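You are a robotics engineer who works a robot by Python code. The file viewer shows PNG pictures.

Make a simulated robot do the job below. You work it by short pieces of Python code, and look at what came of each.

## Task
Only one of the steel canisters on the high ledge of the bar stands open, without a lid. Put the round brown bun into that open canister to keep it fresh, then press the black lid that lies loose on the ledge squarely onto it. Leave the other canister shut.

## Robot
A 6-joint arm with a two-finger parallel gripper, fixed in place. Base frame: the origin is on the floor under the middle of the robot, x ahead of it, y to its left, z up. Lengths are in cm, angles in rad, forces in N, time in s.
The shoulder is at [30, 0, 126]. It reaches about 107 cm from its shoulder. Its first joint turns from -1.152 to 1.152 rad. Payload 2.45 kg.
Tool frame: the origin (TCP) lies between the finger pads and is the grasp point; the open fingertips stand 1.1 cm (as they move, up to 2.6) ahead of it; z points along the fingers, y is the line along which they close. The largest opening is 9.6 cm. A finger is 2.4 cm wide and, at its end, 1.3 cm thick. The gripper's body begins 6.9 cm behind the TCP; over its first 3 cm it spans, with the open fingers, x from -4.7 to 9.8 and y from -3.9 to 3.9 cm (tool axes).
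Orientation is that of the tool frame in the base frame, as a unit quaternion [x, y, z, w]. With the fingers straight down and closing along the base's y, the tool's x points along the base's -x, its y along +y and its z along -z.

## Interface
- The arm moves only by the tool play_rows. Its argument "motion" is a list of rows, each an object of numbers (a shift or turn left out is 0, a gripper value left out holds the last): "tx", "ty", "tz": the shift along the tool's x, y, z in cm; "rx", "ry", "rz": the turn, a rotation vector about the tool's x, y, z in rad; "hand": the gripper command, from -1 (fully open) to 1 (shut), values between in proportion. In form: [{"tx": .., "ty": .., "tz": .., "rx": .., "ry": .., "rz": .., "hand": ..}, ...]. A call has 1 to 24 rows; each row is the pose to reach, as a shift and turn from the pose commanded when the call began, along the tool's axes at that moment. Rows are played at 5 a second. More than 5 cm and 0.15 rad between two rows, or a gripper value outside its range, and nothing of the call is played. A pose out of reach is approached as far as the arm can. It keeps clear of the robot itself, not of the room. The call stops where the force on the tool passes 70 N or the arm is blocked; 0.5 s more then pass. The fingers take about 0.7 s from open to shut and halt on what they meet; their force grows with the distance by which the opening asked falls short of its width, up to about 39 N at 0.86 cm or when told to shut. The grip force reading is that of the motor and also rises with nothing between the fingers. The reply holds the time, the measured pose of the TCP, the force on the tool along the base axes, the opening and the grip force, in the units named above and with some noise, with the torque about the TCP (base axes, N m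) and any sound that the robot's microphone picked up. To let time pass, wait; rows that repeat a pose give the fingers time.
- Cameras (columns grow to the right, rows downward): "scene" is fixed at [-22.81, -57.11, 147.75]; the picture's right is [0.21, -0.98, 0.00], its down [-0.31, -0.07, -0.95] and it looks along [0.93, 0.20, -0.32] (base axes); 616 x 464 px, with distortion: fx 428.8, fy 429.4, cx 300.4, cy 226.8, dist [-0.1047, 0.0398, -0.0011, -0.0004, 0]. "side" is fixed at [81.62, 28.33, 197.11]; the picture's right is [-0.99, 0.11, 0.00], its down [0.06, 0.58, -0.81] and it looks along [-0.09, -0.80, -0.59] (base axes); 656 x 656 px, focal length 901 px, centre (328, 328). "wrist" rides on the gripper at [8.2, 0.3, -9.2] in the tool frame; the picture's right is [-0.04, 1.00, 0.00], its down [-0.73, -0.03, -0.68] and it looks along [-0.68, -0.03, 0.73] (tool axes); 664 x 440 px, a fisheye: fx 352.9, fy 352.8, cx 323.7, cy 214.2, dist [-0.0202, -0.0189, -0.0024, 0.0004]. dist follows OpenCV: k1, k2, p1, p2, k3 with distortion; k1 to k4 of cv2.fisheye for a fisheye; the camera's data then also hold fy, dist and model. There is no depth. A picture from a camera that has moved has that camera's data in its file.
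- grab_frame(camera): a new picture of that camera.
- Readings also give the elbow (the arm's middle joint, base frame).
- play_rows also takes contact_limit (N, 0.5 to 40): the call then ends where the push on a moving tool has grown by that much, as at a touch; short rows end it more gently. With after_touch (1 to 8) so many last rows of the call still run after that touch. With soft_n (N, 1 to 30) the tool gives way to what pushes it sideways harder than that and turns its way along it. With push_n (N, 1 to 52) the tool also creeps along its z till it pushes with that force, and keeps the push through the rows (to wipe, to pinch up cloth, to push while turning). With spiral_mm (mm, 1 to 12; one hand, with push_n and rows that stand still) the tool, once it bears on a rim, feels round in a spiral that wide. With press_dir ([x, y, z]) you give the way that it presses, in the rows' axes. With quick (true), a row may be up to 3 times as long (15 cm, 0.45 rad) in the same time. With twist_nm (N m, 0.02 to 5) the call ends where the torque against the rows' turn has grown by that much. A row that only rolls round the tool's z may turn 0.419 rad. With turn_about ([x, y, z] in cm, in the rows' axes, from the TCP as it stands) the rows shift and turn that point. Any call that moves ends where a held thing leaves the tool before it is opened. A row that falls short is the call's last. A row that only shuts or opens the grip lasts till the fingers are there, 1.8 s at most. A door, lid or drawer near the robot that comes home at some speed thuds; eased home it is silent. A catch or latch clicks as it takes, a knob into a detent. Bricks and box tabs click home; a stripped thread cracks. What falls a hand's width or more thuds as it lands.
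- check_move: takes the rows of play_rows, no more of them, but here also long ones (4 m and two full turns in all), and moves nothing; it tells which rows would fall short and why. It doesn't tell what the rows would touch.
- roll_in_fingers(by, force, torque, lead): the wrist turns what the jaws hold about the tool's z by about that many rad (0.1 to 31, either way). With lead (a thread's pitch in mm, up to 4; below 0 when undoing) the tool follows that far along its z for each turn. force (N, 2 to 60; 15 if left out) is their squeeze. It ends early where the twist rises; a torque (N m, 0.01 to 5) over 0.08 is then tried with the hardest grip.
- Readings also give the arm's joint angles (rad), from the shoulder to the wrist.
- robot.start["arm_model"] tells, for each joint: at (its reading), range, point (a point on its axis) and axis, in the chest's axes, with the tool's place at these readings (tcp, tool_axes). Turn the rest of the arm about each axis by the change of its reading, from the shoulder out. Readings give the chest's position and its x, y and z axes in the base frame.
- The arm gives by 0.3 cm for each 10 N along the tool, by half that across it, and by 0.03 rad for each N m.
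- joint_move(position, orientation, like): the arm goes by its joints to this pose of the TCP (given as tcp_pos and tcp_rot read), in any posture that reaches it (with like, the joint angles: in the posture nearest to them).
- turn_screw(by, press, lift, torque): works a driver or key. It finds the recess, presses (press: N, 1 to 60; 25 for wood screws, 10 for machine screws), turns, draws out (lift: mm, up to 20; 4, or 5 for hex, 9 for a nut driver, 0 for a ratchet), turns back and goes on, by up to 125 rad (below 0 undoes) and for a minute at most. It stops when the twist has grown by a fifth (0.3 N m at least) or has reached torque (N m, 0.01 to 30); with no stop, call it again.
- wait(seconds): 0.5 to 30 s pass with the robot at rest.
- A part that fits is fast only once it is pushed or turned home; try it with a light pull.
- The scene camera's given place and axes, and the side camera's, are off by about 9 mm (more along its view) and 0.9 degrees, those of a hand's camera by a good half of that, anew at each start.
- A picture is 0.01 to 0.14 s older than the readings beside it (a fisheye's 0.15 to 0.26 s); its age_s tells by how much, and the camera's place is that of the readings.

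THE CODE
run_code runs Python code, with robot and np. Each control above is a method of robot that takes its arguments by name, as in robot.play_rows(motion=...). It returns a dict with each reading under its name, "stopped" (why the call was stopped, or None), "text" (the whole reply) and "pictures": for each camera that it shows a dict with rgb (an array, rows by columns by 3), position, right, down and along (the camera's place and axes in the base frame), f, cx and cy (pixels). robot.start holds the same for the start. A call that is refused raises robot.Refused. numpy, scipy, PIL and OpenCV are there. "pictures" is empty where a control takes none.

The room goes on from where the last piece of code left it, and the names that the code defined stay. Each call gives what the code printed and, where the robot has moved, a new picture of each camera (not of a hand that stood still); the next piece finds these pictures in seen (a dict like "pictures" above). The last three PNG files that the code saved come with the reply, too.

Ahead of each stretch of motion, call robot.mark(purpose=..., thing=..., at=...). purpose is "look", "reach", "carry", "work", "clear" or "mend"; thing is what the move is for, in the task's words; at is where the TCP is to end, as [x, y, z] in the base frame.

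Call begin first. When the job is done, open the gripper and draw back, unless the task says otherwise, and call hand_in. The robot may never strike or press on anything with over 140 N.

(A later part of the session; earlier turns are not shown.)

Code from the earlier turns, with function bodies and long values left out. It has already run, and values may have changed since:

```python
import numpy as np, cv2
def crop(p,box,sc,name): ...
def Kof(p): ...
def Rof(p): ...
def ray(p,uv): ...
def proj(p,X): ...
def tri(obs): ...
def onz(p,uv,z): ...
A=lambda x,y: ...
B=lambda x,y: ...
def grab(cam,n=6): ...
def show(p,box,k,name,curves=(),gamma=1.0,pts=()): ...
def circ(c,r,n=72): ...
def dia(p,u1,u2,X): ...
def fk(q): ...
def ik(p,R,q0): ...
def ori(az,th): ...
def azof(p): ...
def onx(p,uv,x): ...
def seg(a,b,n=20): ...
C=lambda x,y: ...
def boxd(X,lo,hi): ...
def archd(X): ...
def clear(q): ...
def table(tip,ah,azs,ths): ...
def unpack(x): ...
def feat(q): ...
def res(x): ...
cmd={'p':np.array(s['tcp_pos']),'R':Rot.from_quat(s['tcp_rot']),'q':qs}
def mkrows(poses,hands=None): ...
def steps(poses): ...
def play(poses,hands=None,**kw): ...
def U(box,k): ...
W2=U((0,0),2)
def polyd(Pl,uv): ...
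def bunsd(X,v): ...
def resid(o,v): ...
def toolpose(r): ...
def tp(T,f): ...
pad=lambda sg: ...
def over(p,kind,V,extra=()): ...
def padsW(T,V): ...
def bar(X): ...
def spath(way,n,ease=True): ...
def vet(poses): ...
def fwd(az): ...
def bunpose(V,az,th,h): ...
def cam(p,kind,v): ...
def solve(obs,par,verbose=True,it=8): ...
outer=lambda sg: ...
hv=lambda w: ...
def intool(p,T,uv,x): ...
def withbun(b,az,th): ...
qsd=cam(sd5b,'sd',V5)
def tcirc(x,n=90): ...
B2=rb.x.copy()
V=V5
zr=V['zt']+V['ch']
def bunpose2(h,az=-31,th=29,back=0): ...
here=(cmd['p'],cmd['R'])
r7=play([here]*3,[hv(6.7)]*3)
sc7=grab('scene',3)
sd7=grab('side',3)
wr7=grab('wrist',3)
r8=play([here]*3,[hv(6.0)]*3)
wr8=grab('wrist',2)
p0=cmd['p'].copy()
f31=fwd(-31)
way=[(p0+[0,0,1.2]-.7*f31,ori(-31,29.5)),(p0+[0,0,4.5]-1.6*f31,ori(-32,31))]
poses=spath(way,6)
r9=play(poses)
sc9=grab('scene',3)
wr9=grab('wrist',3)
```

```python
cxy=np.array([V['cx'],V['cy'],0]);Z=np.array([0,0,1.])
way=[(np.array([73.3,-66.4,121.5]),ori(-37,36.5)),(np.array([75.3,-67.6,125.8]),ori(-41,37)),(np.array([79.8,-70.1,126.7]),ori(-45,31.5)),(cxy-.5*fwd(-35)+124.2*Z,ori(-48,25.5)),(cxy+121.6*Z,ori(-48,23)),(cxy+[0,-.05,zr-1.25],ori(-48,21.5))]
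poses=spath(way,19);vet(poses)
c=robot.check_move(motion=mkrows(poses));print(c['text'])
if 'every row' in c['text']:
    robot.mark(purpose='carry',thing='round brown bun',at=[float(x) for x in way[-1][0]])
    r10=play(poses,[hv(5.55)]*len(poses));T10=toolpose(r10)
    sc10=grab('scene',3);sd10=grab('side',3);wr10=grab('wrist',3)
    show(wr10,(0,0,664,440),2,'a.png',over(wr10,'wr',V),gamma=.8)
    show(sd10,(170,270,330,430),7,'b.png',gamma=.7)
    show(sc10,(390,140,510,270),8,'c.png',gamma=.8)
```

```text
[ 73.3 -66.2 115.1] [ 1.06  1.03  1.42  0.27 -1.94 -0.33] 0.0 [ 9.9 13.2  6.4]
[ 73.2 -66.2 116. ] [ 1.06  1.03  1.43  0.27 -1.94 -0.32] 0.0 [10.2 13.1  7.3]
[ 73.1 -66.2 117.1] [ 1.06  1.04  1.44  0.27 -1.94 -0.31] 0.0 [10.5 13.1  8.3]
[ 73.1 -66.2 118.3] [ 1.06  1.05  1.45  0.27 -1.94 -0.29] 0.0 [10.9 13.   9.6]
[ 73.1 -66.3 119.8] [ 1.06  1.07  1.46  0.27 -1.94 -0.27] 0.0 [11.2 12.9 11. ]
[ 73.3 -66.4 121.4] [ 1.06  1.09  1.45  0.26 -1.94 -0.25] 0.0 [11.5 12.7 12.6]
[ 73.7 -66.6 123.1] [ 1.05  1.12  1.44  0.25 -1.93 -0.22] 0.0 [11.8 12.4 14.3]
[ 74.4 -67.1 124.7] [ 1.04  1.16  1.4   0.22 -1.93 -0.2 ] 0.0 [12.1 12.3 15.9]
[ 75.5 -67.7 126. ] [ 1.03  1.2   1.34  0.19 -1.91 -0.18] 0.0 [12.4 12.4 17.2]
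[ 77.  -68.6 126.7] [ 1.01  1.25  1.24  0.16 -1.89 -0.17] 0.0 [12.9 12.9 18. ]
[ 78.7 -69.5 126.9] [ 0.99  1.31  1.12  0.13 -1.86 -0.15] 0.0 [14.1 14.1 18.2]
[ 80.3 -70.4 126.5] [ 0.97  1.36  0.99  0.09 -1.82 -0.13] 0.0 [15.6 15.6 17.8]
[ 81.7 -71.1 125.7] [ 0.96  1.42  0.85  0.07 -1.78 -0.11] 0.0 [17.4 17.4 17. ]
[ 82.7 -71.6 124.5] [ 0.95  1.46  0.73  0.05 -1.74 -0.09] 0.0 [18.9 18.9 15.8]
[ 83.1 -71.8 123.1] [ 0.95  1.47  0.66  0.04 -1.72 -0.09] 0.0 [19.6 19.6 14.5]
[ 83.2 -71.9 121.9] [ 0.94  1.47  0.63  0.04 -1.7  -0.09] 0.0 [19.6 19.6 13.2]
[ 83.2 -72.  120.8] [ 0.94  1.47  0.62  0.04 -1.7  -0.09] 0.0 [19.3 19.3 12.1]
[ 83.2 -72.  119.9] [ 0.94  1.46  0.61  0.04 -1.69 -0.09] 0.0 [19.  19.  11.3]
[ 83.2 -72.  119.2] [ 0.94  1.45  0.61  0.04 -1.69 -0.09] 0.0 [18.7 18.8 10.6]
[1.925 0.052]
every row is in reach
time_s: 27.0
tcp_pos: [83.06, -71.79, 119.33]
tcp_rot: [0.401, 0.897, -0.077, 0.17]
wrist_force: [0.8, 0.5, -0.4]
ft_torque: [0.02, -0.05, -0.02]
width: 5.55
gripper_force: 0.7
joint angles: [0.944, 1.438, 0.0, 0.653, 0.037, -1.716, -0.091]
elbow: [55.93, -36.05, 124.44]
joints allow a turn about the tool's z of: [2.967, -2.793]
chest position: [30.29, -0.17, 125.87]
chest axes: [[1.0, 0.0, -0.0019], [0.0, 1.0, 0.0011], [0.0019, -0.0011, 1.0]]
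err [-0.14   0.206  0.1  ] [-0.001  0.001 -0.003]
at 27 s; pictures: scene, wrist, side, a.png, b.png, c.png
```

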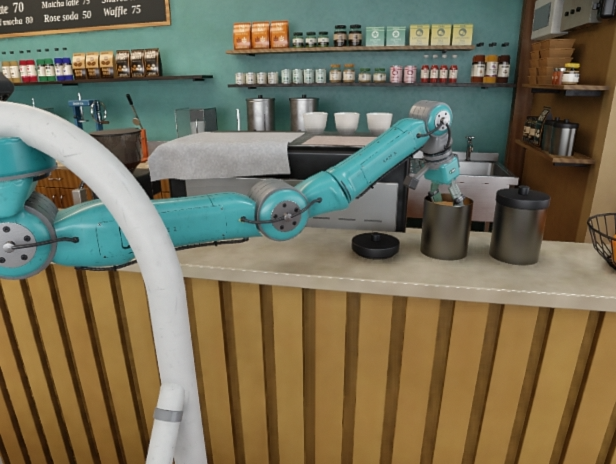

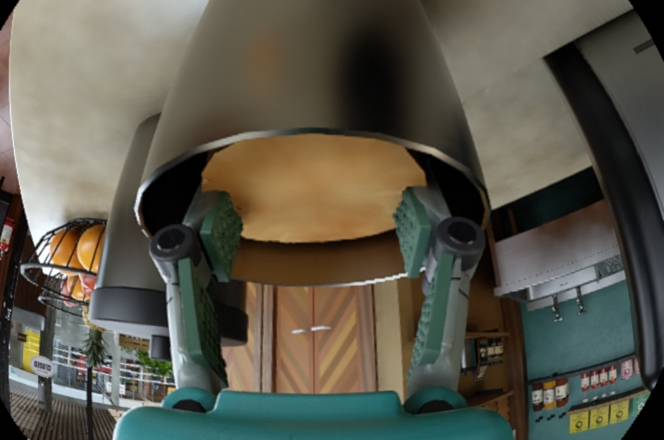

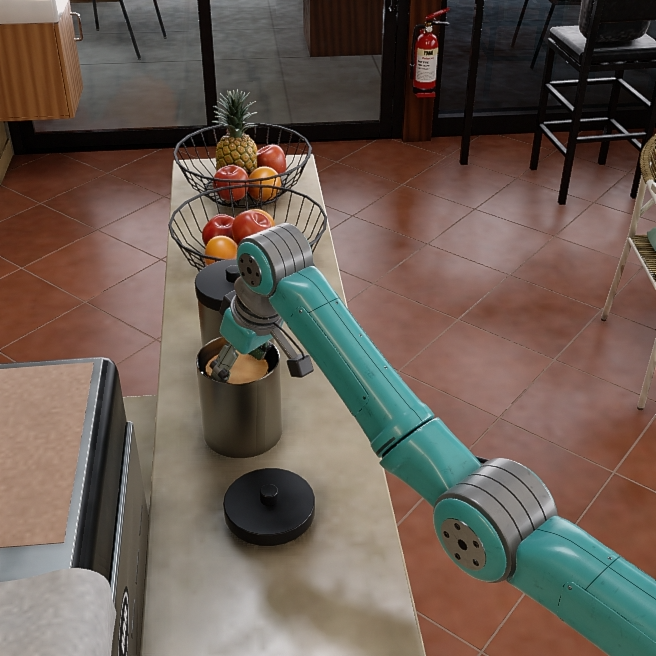

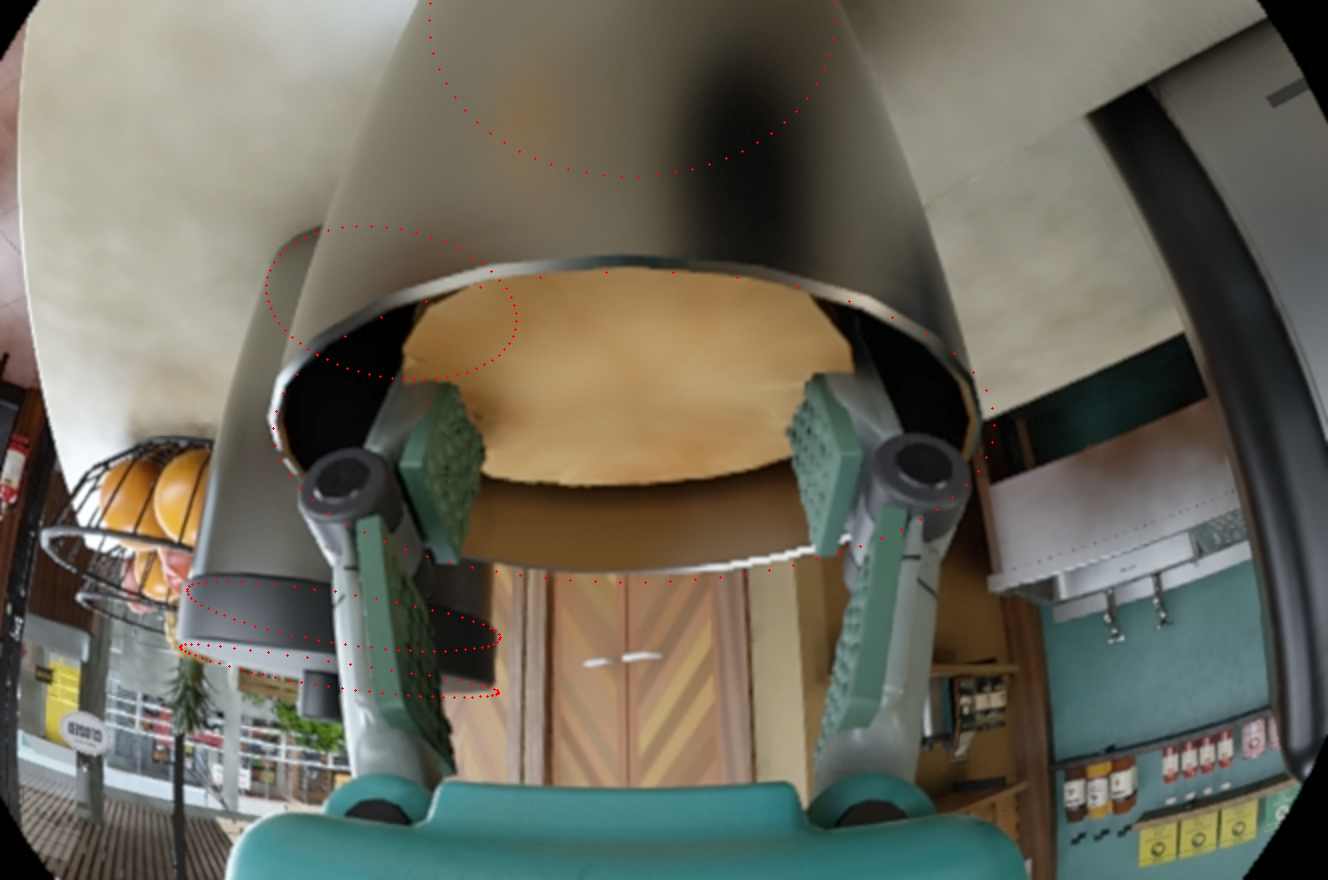

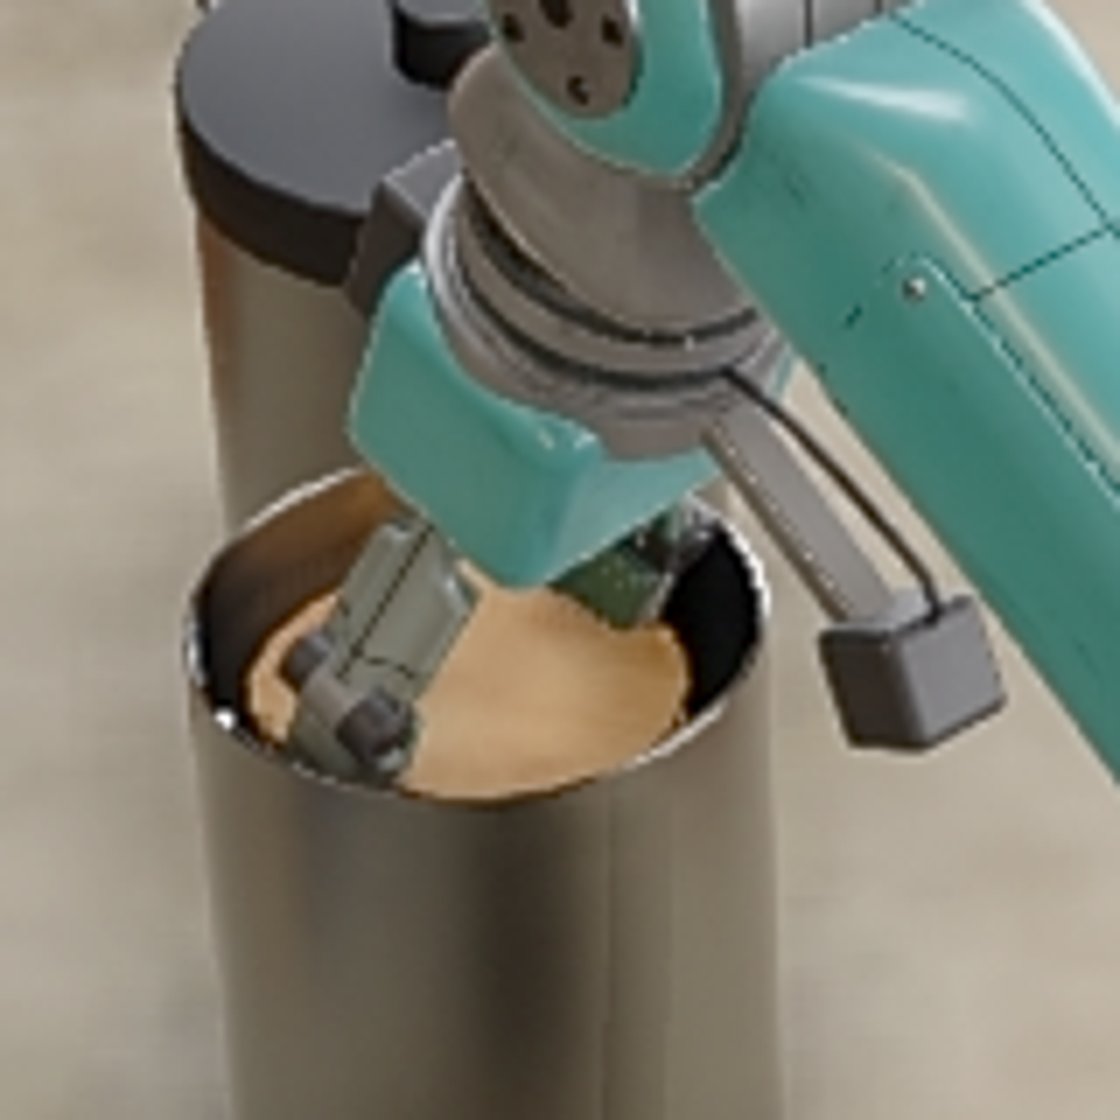

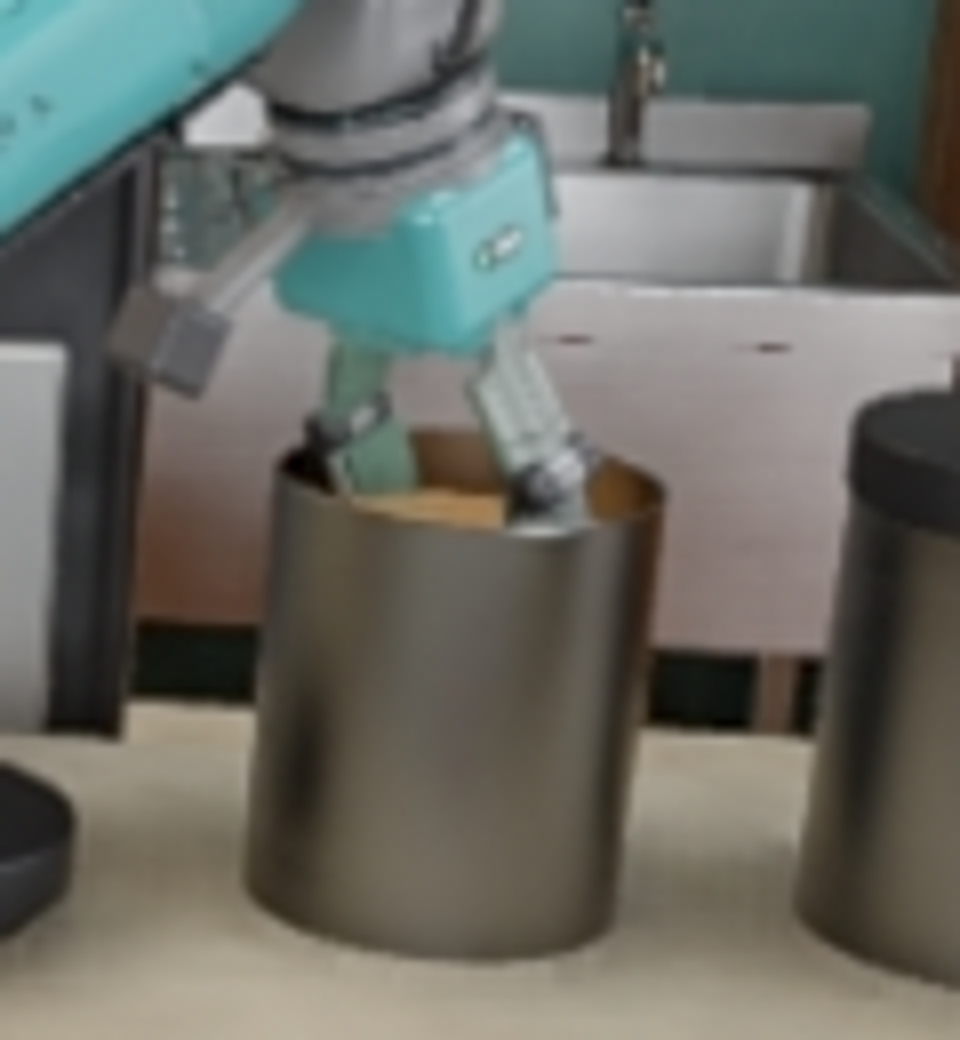

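```python
pp=(cmd['p']+cmd['R'].apply([0,-.12,0]),cmd['R'])
robot.mark(purpose='clear',thing='round brown bun',at=[float(x) for x in pp[0]])
r11=play([pp]*4,[hv(6.8),hv(7.6),hv(7.6),hv(7.6)]);T11=toolpose(r11)
sc11=grab('scene',3);sd11=grab('side',3);wr11=grab('wrist',3)
show(wr11,(0,0,664,440),2,'a.png',over(wr11,'wr',V),gamma=.8)
show(sd11,(170,270,330,430),7,'b.png',gamma=.7)
```

```text
time_s: 28.2
tcp_pos: [83.01, -71.89, 119.42]
tcp_rot: [0.401, 0.897, -0.076, 0.169]
wrist_force: [-1.0, 0.5, -0.8]
mean force: [-0.34, 0.66, -0.81]
ft_torque: [0.01, -0.04, 0.0]
width: 7.39
gripper_force: 0.0
joint angles: [0.946, 1.44, 0.0, 0.649, 0.038, -1.716, -0.093]
elbow: [56.09, -36.55, 124.19]
joints allow a turn about the tool's z of: [2.967, -2.793]
chest position: [30.29, -0.17, 125.87]
chest axes: [[1.0, 0.0, -0.0019], [0.0, 1.0, 0.0011], [0.0019, -0.0011, 1.0]]
err [-0.101  0.186  0.19 ] [ 0.001  0.002 -0.003]
at 28 s; pictures: scene, wrist, side, a.png, b.png
```

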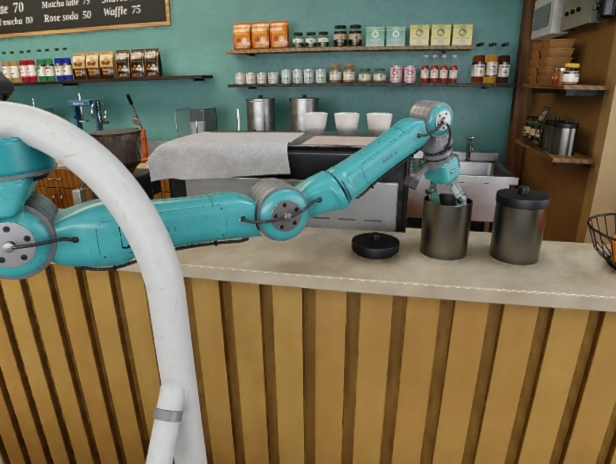

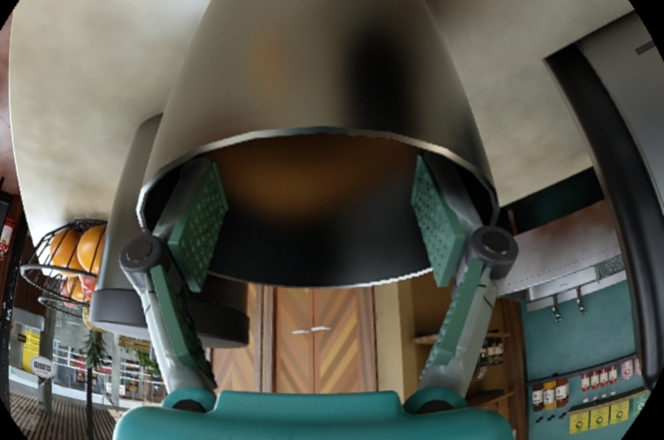

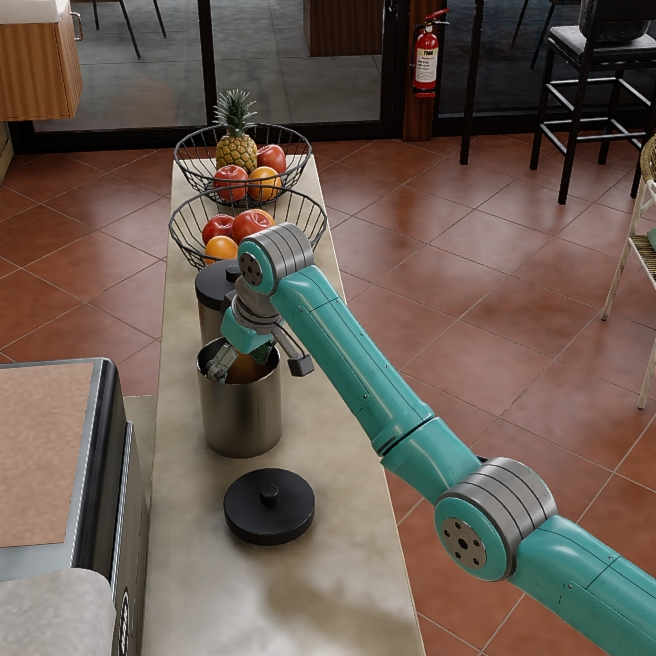

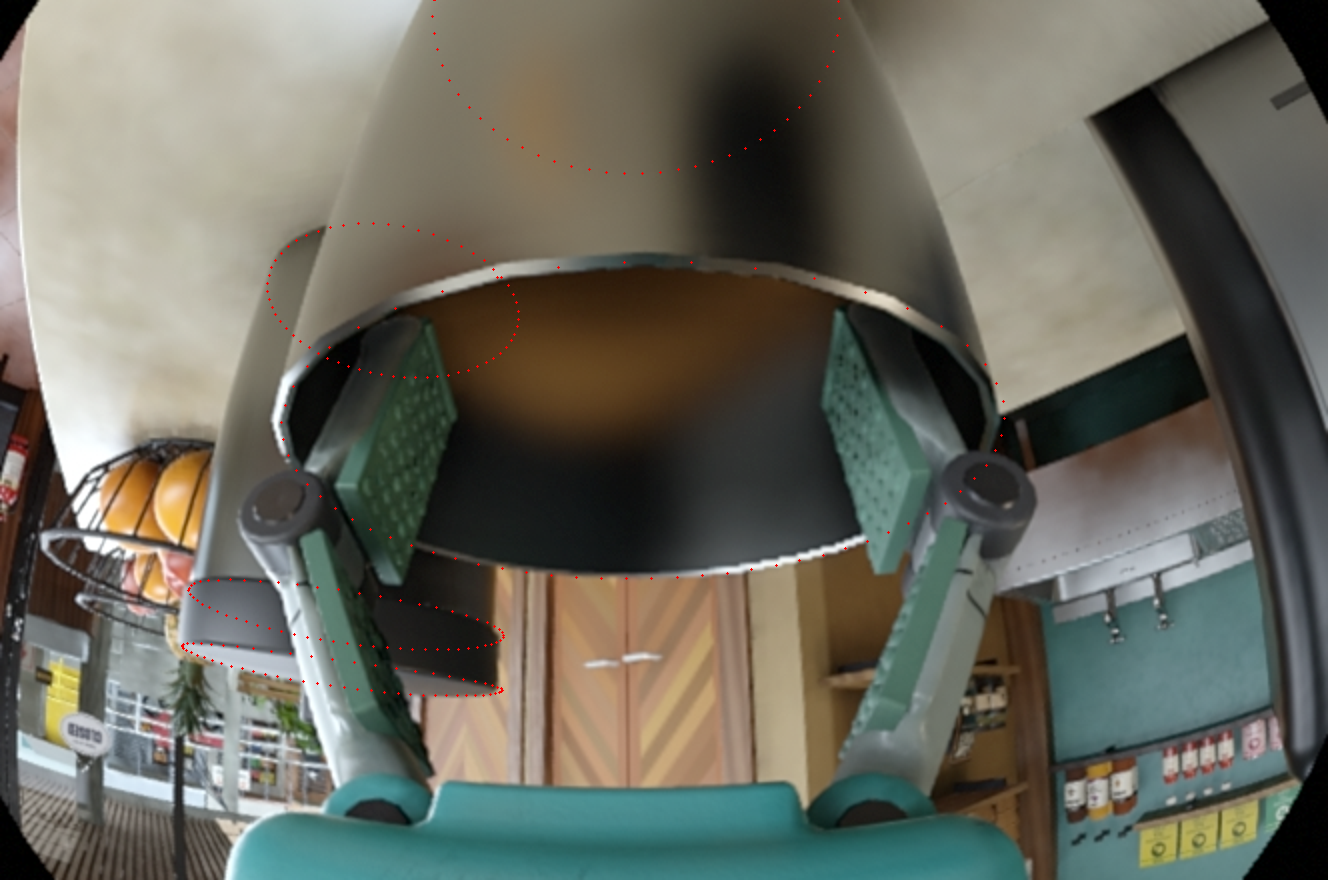

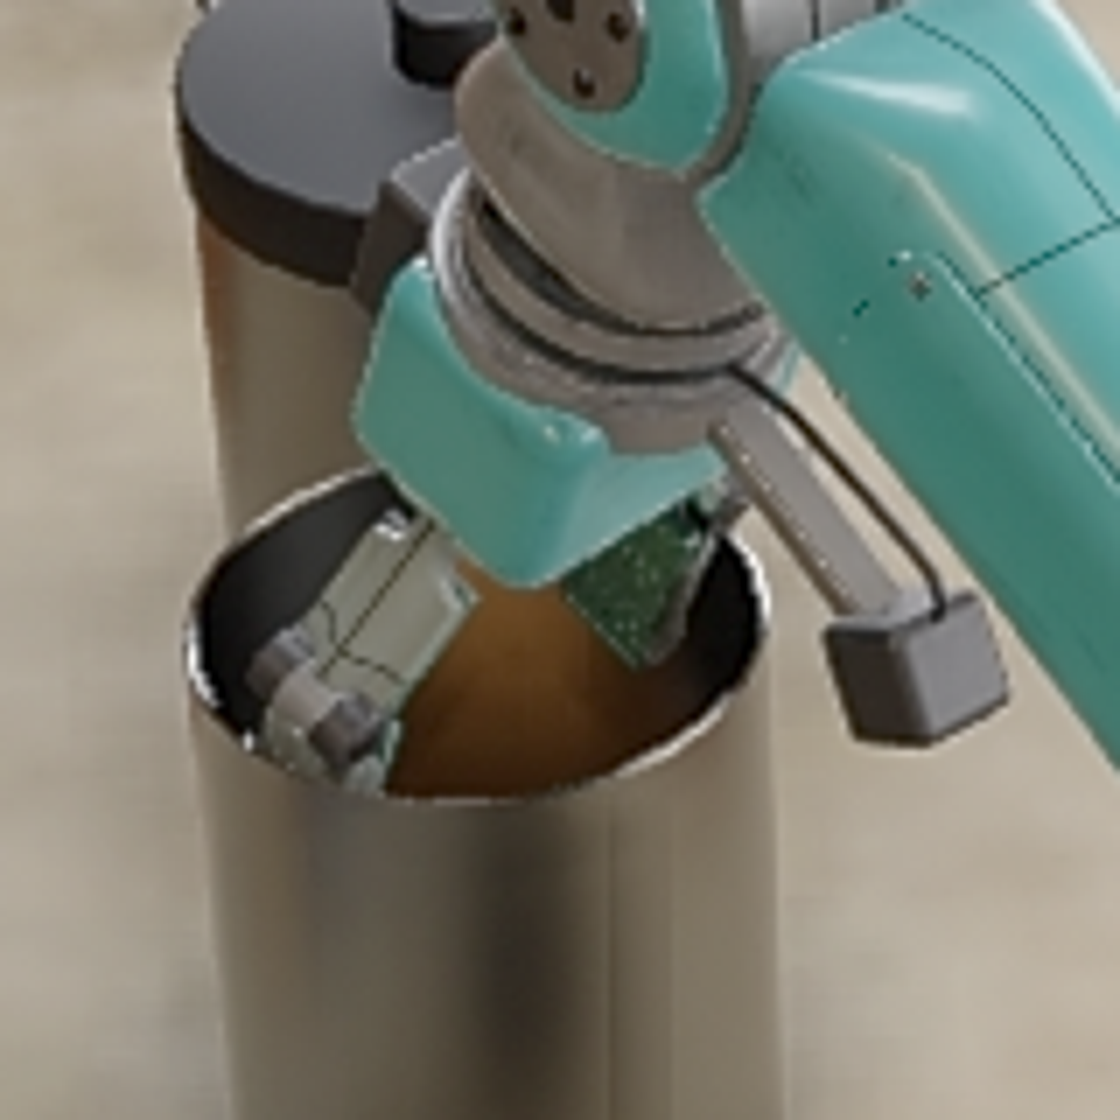

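```python
ztop=V['zt']+V['ph']+V['lh']+V['dome']
def lidpose(xy,zc,az,th,back=.1):
    R=ori(az,th);corner=np.array([xy[0],xy[1],zc])-back*fwd(az)
    return corner-R.apply([1.2,0,2.6]),R
lxy=(V['lx'],V['ly'])
g=lidpose(lxy,ztop+.25,-12,41);print(g[0])
p0=cmd['p'].copy()
way=[(p0+[-.1,.1,2.8],ori(-48,23.5)),(p0+[-.3,1.6,5.6],ori(-44,29)),(np.array([82.2,-63.5,125.3]),ori(-30,39)),(np.array([80.3,-57,121]),ori(-17,44.5)),lidpose(lxy,ztop+3.3,-12,42.5),(g[0]-[0,.08,.1],g[1])]
poses=[(p0,cmd['R'])]+spath(way,17);vet(poses)
c=robot.check_move(motion=mkrows(poses));print(c['text'])
```

```text
[ 79.243 -54.709 112.975]
[ 83.1 -72.1 119.2] [ 0.95  1.46  0.61  0.04 -1.69 -0.1 ] 0.0 [18.8 18.8 10.6]
[ 83.1 -72.1 120.1] [ 0.95  1.47  0.61  0.04 -1.69 -0.09] 0.0 [19.2 19.2 11.5]
[ 83.  -72.1 121.2] [ 0.95  1.47  0.62  0.04 -1.7  -0.09] 0.0 [19.5 19.5 12.6]
[ 83.  -71.8 122.7] [ 0.95  1.46  0.68  0.05 -1.72 -0.1 ] 0.0 [19. 19. 14.]
[ 82.9 -71.  124.2] [ 0.95  1.42  0.81  0.07 -1.75 -0.13] 0.0 [17.3 17.3 15.5]
[ 82.7 -69.6 125.4] [ 0.95  1.36  0.96  0.11 -1.79 -0.16] 0.0 [15.2 15.2 16.7]
[ 82.6 -67.6 125.9] [ 0.95  1.3   1.1   0.17 -1.82 -0.2 ] 0.0 [12.9 12.9 17.2]
[ 82.4 -65.2 125.7] [ 0.95  1.23  1.24  0.23 -1.85 -0.24] 0.0 [10.9 10.9 17. ]
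[ 82.1 -62.8 125.1] [ 0.96  1.17  1.36  0.3  -1.88 -0.27] 0.0 [ 9.5  9.6 16.3]
[ 81.6 -60.6 124.1] [ 0.96  1.11  1.46  0.37 -1.89 -0.29] 0.0 [ 8.7  9.2 15.3]
[ 81.  -58.8 122.8] [ 0.97  1.05  1.54  0.43 -1.9  -0.32] 0.0 [ 8.2  9.7 13.9]
[ 80.4 -57.3 121.3] [ 0.98  1.    1.6   0.48 -1.91 -0.34] 0.0 [ 7.8 10.5 12.2]
[ 79.8 -56.  119.6] [ 0.98  0.96  1.64  0.51 -1.92 -0.37] 0.0 [ 7.5 11.1 10.6]
[ 79.4 -55.2 117.9] [ 0.98  0.93  1.67  0.53 -1.94 -0.39] 0.0 [ 7.2 11.7  9. ]
[ 79.2 -54.7 116.3] [ 0.98  0.9   1.68  0.53 -1.94 -0.41] 0.0 [ 6.8 12.1  7.5]
[ 79.2 -54.6 114.9] [ 0.98  0.88  1.68  0.52 -1.94 -0.42] 0.0 [ 6.6 12.5  6.1]
[ 79.2 -54.7 113.7] [ 0.98  0.87  1.67  0.51 -1.93 -0.43] 0.0 [ 6.4 12.8  5. ]
[ 79.2 -54.8 112.9] [ 0.98  0.86  1.67  0.51 -1.92 -0.44] 0.0 [ 6.2 13.   4.1]
[2.532 0.096]
every row is in reach
at 28 s; pictures: scene, wrist, side
```

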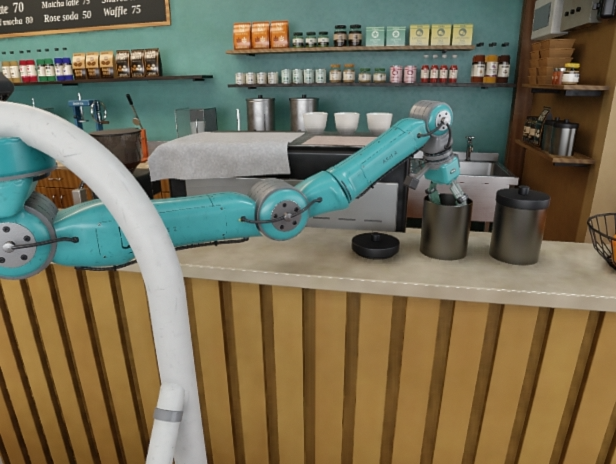

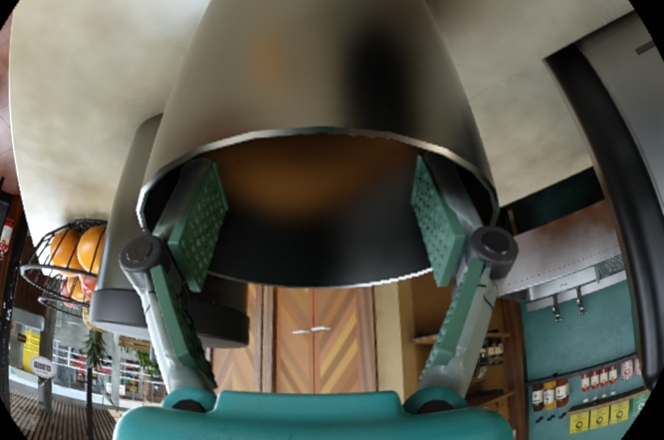

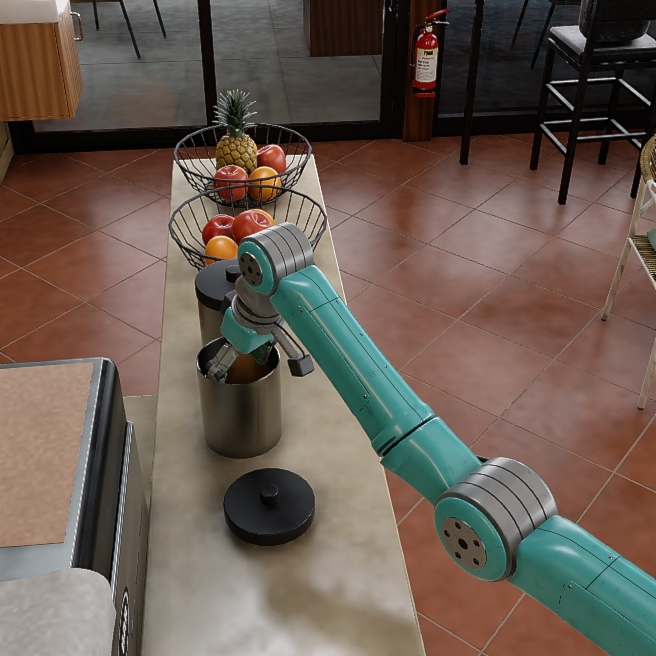

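```python
g=lidpose(lxy,ztop+.25,-3,41.5)
way=[(p0+[-.1,.1,2.8],ori(-48,23.5)),(p0+[-.3,1.6,5.7],ori(-44,29)),(np.array([82.2,-63.5,125.4]),ori(-28,39.5)),(np.array([80.3,-57,121]),ori(-11,45.5)),lidpose(lxy,ztop+3.3,-4,43.5),(g[0]-[0,.08,.1],g[1])]
poses=[(p0,cmd['R'])]+spath(way,17);vet(poses[-8:]);print(steps(poses).max(0))
c=robot.check_move(motion=mkrows(poses));print(c['text'])
if 'every row' in c['text']:
    robot.mark(purpose='reach',thing='black lid',at=[float(x) for x in g[0]])
    r12=play(poses,[hv(4.6)]*len(poses));T12=toolpose(r12)
    sc12=grab('scene',4);sd12=grab('side',4);wr12=grab('wrist',3)
    show(wr12,(0,0,664,440),2,'a.png',over(wr12,'wr',V),gamma=.7)
    show(sd12,(180,320,400,560),5,'b.png',over(sd12,'sd',V),gamma=.7)
    show(sc12,(290,170,490,320),6,'c.png',gamma=.8)
```

```text
[ 81.1 -58.8 122.9] [ 0.99  1.06  1.52  0.5  -1.89 -0.37] 0.0 [ 8.7 10.3 13.8]
[ 80.4 -57.3 121.4] [ 1.    1.01  1.57  0.57 -1.91 -0.41] 0.0 [ 8.5 11.1 12.1]
[ 79.8 -56.1 119.7] [ 1.    0.97  1.6   0.61 -1.92 -0.45] 0.0 [ 8.2 11.8 10.4]
[ 79.4 -55.3 117.9] [ 1.01  0.94  1.62  0.63 -1.94 -0.48] 0.0 [ 7.9 12.3  8.8]
[ 79.1 -54.9 116.3] [ 1.01  0.92  1.63  0.64 -1.95 -0.51] 0.0 [ 7.6 12.7  7.4]
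[ 79.1 -54.8 114.9] [ 1.01  0.9   1.62  0.63 -1.95 -0.53] 0.0 [ 7.4 12.9  6.1]
[ 79.1 -54.8 113.7] [ 1.01  0.89  1.61  0.63 -1.94 -0.55] 0.0 [ 7.1 13.1  5. ]
[ 79.2 -54.9 112.9] [ 1.    0.88  1.61  0.62 -1.94 -0.56] 0.0 [ 6.9 13.2  4.1]
[13.921  0.684]
[2.552 0.111]
every row is in reach
time_s: 32.8
tcp_pos: [79.28, -54.82, 113.04]
tcp_rot: [0.026, 0.935, -0.01, 0.355]
wrist_force: [-0.1, 0.0, 0.1]
ft_torque: [0.03, 0.01, 0.01]
width: 4.62
gripper_force: 0.0
joint angles: [1.004, 0.88, 0.0, 1.618, 0.616, -1.944, -0.553]
elbow: [49.68, -31.17, 100.57]
joints allow a turn about the tool's z of: [3.491, -2.443]
chest position: [30.28, -0.14, 125.87]
chest axes: [[1.0, 0.0, -0.0018], [0.0, 1.0, 0.0009], [0.0018, -0.0009, 1.0]]
err [0.08  0.108 0.172] [-0.    -0.001 -0.003]
at 33 s; pictures: scene, wrist, side, a.png, b.png, c.png
```

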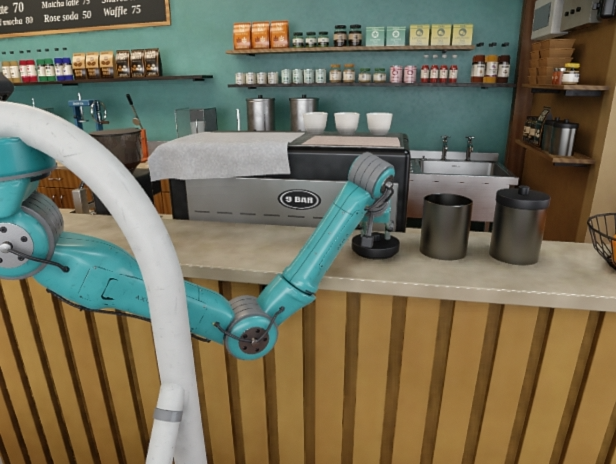

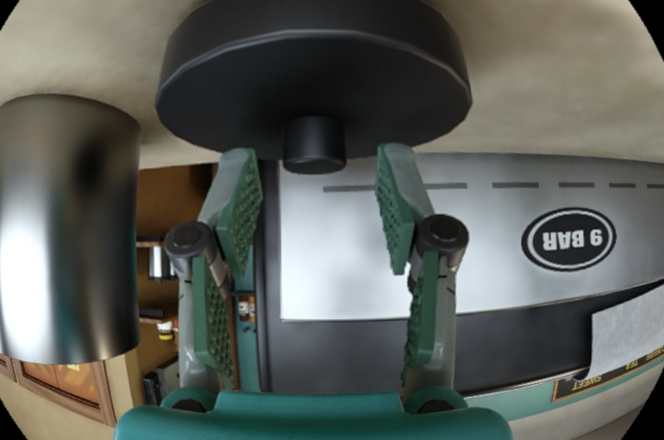

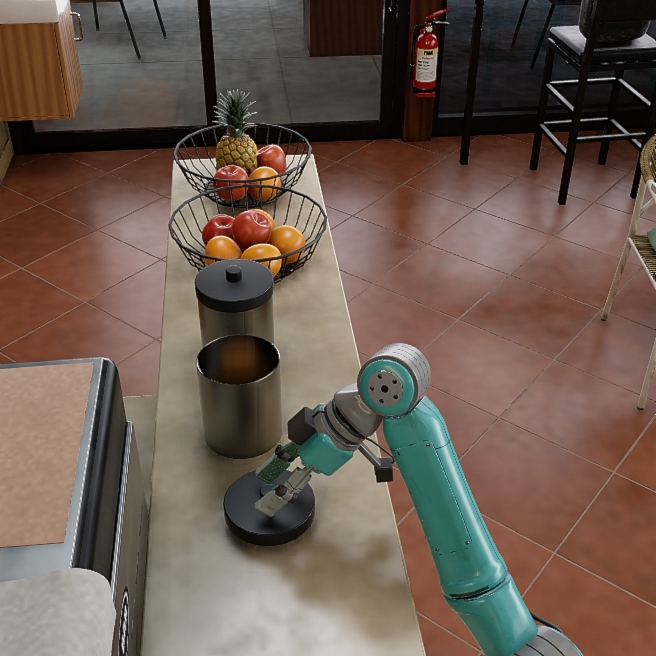

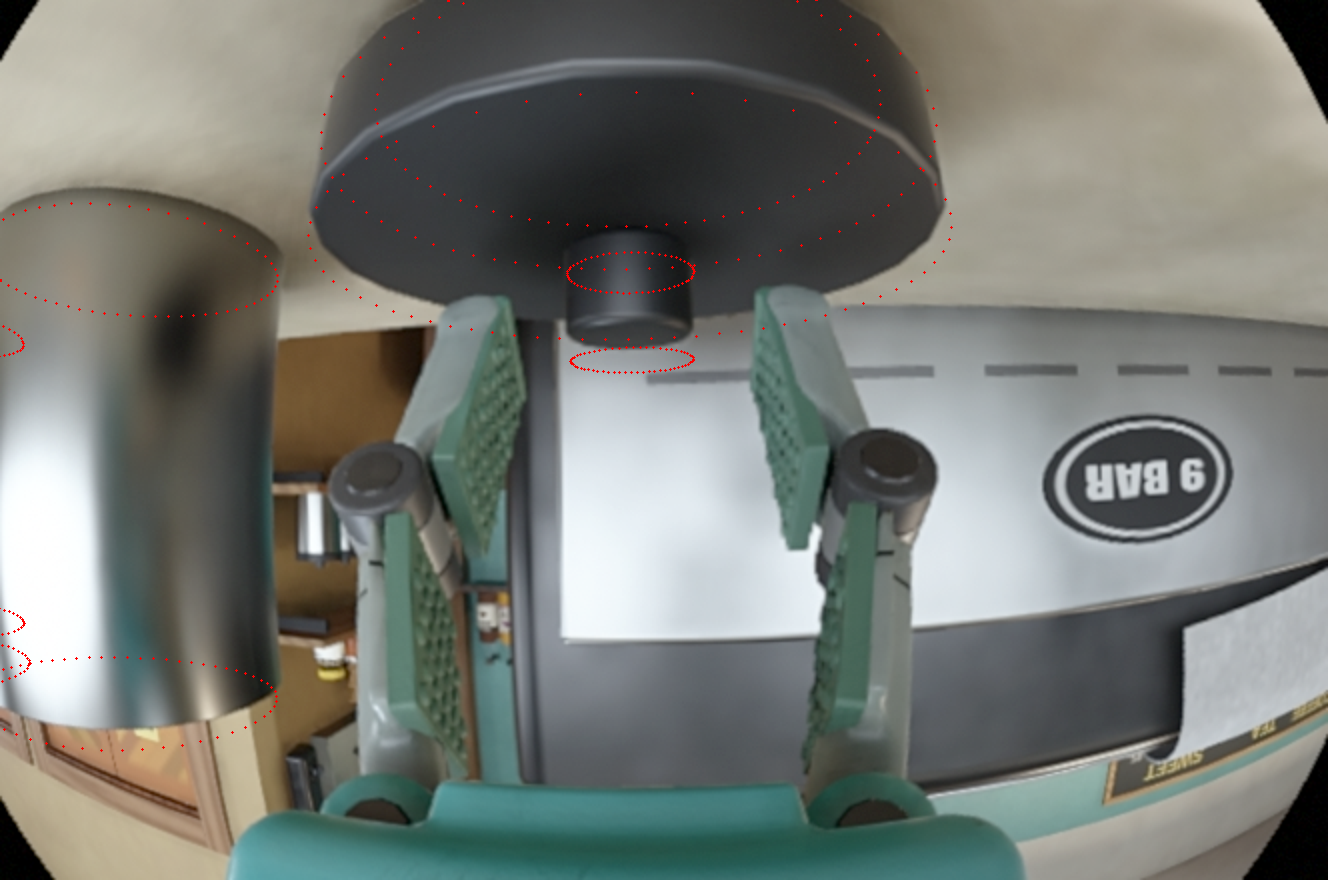

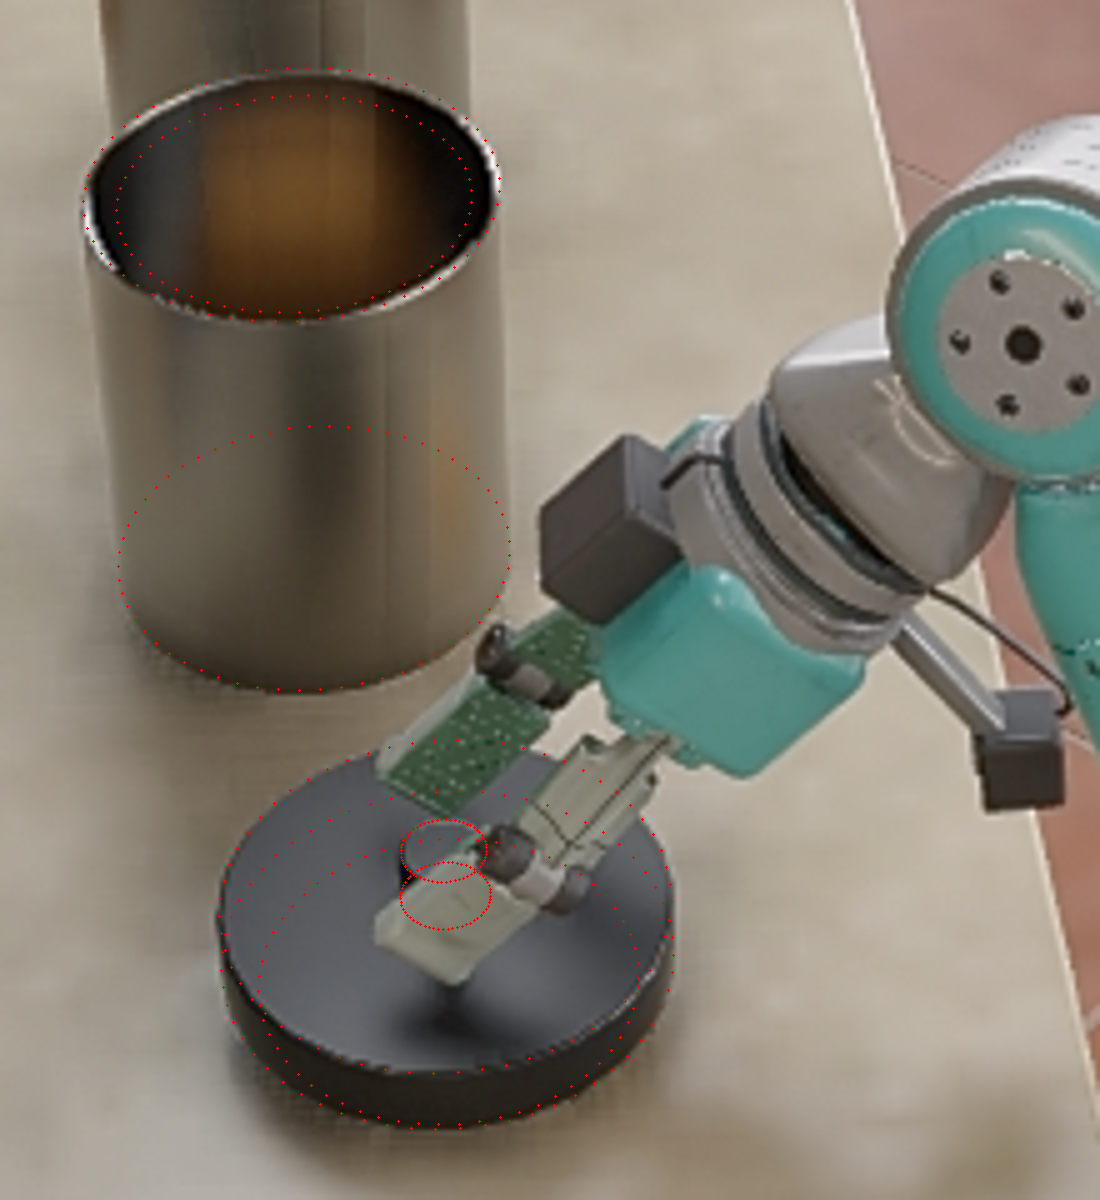

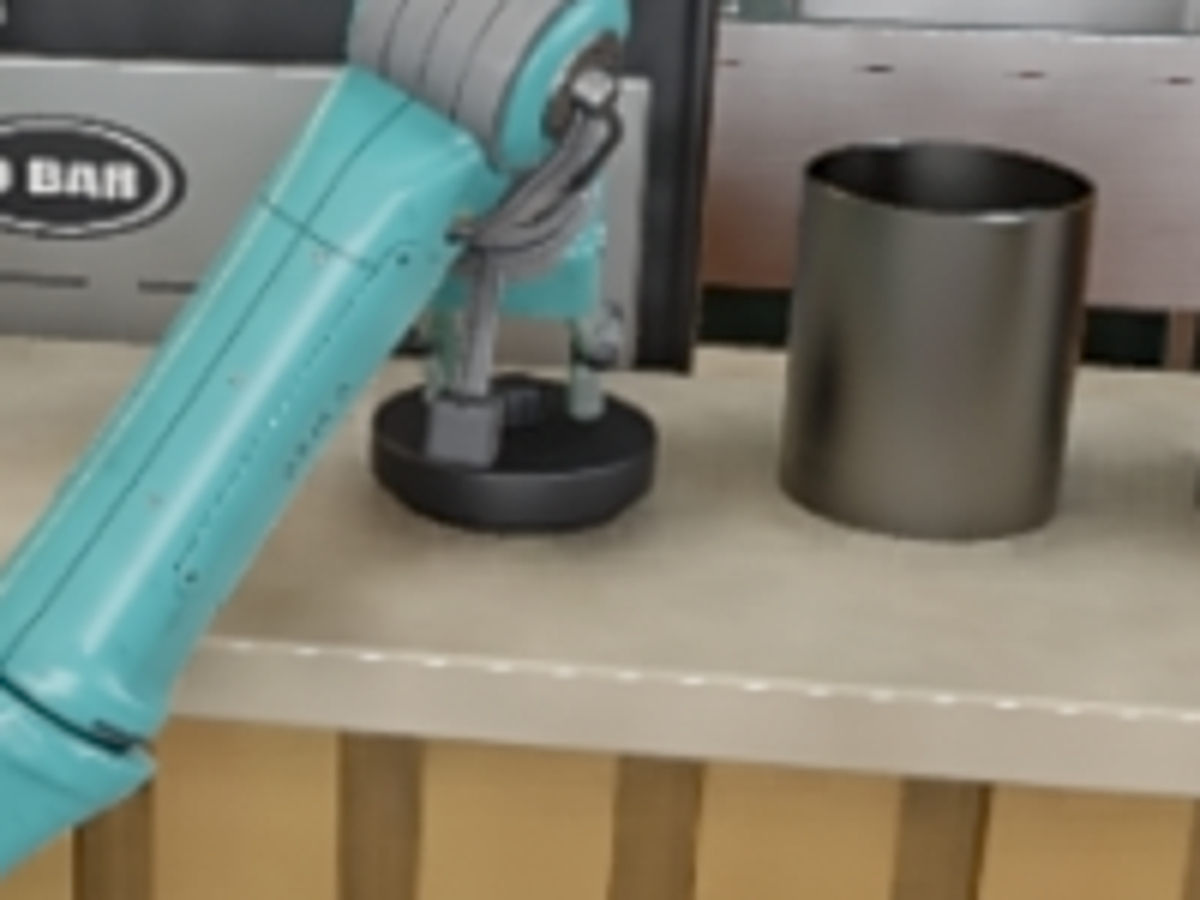

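```python
print(wr12['age_s'],sd12['age_s'],sc12['age_s'])
print('tips',intool(wr12,T12,W2([(511,297),(755,291),(453,455),(807,445)]),1.19))
def padl(T,w,tz):
    out=[]
    for sg in(-1,1):
        c=T[0]+T[1].apply([[1.19,sg*(w/2+.04),tz],[-1.19,sg*(w/2+.04),tz],[1.14,sg*(w/2+.17),tz-4.3],[-1.14,sg*(w/2+.17),tz-4.3]]);out+=[seg(c[a],c[b],12) for a,b in((0,1),(1,3),(3,2),(2,0))]
    return out
show(sd12,(235,440,315,530),12,'b.png',over(sd12,'sd',V,padl(T12,4.62,2.48)),gamma=.7)
```

```text
0.24 0.095 0.078
tips [[ 1.19  -2.288  2.563]
 [ 1.19   2.278  2.516]
 [ 1.19  -2.525 -1.674]
 [ 1.19   2.49  -1.645]]
at 33 s; pictures: b.png
```

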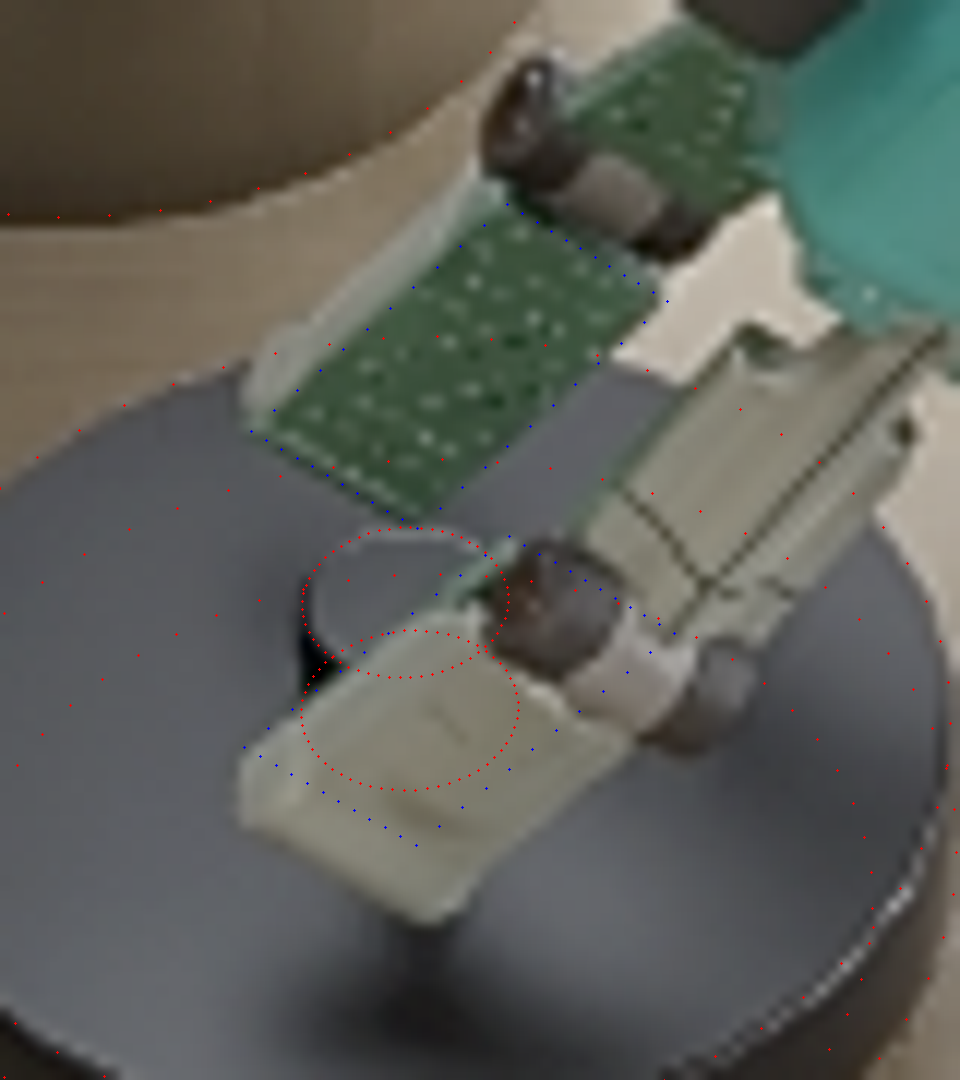

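```python
pp=(cmd['p']+[0,-.03,-.2],cmd['R'])
r13=play([pp]*3,[1,1,1]);T13=toolpose(r13)
sc13=grab('scene',4);sd13=grab('side',4);wr13=grab('wrist',3)
show(wr13,(0,0,664,440),2,'a.png',over(wr13,'wr',V),gamma=.7)
show(sd13,(180,320,400,560),5,'b.png',over(sd13,'sd',V),gamma=.7)
```

```text
time_s: 33.7
tcp_pos: [79.29, -54.98, 112.84]
tcp_rot: [0.027, 0.935, -0.009, 0.352]
wrist_force: [0.1, 0.1, -1.1]
mean force: [-0.07, -0.08, -0.32]
ft_torque: [-0.04, -0.01, 0.02]
width: 2.42
gripper_force: 38.5
joint angles: [1.004, 0.878, 0.0, 1.614, 0.616, -1.943, -0.555]
elbow: [49.93, -31.11, 100.65]
joints allow a turn about the tool's z of: [3.491, -2.443]
chest position: [30.28, -0.14, 125.87]
chest axes: [[1.0, 0.0, -0.0018], [0.0, 1.0, 0.0009], [0.0018, -0.0009, 1.0]]
err [ 0.09  -0.022  0.172] [ 0.002  0.004 -0.005]
at 34 s; pictures: scene, wrist, side, a.png, b.png
```

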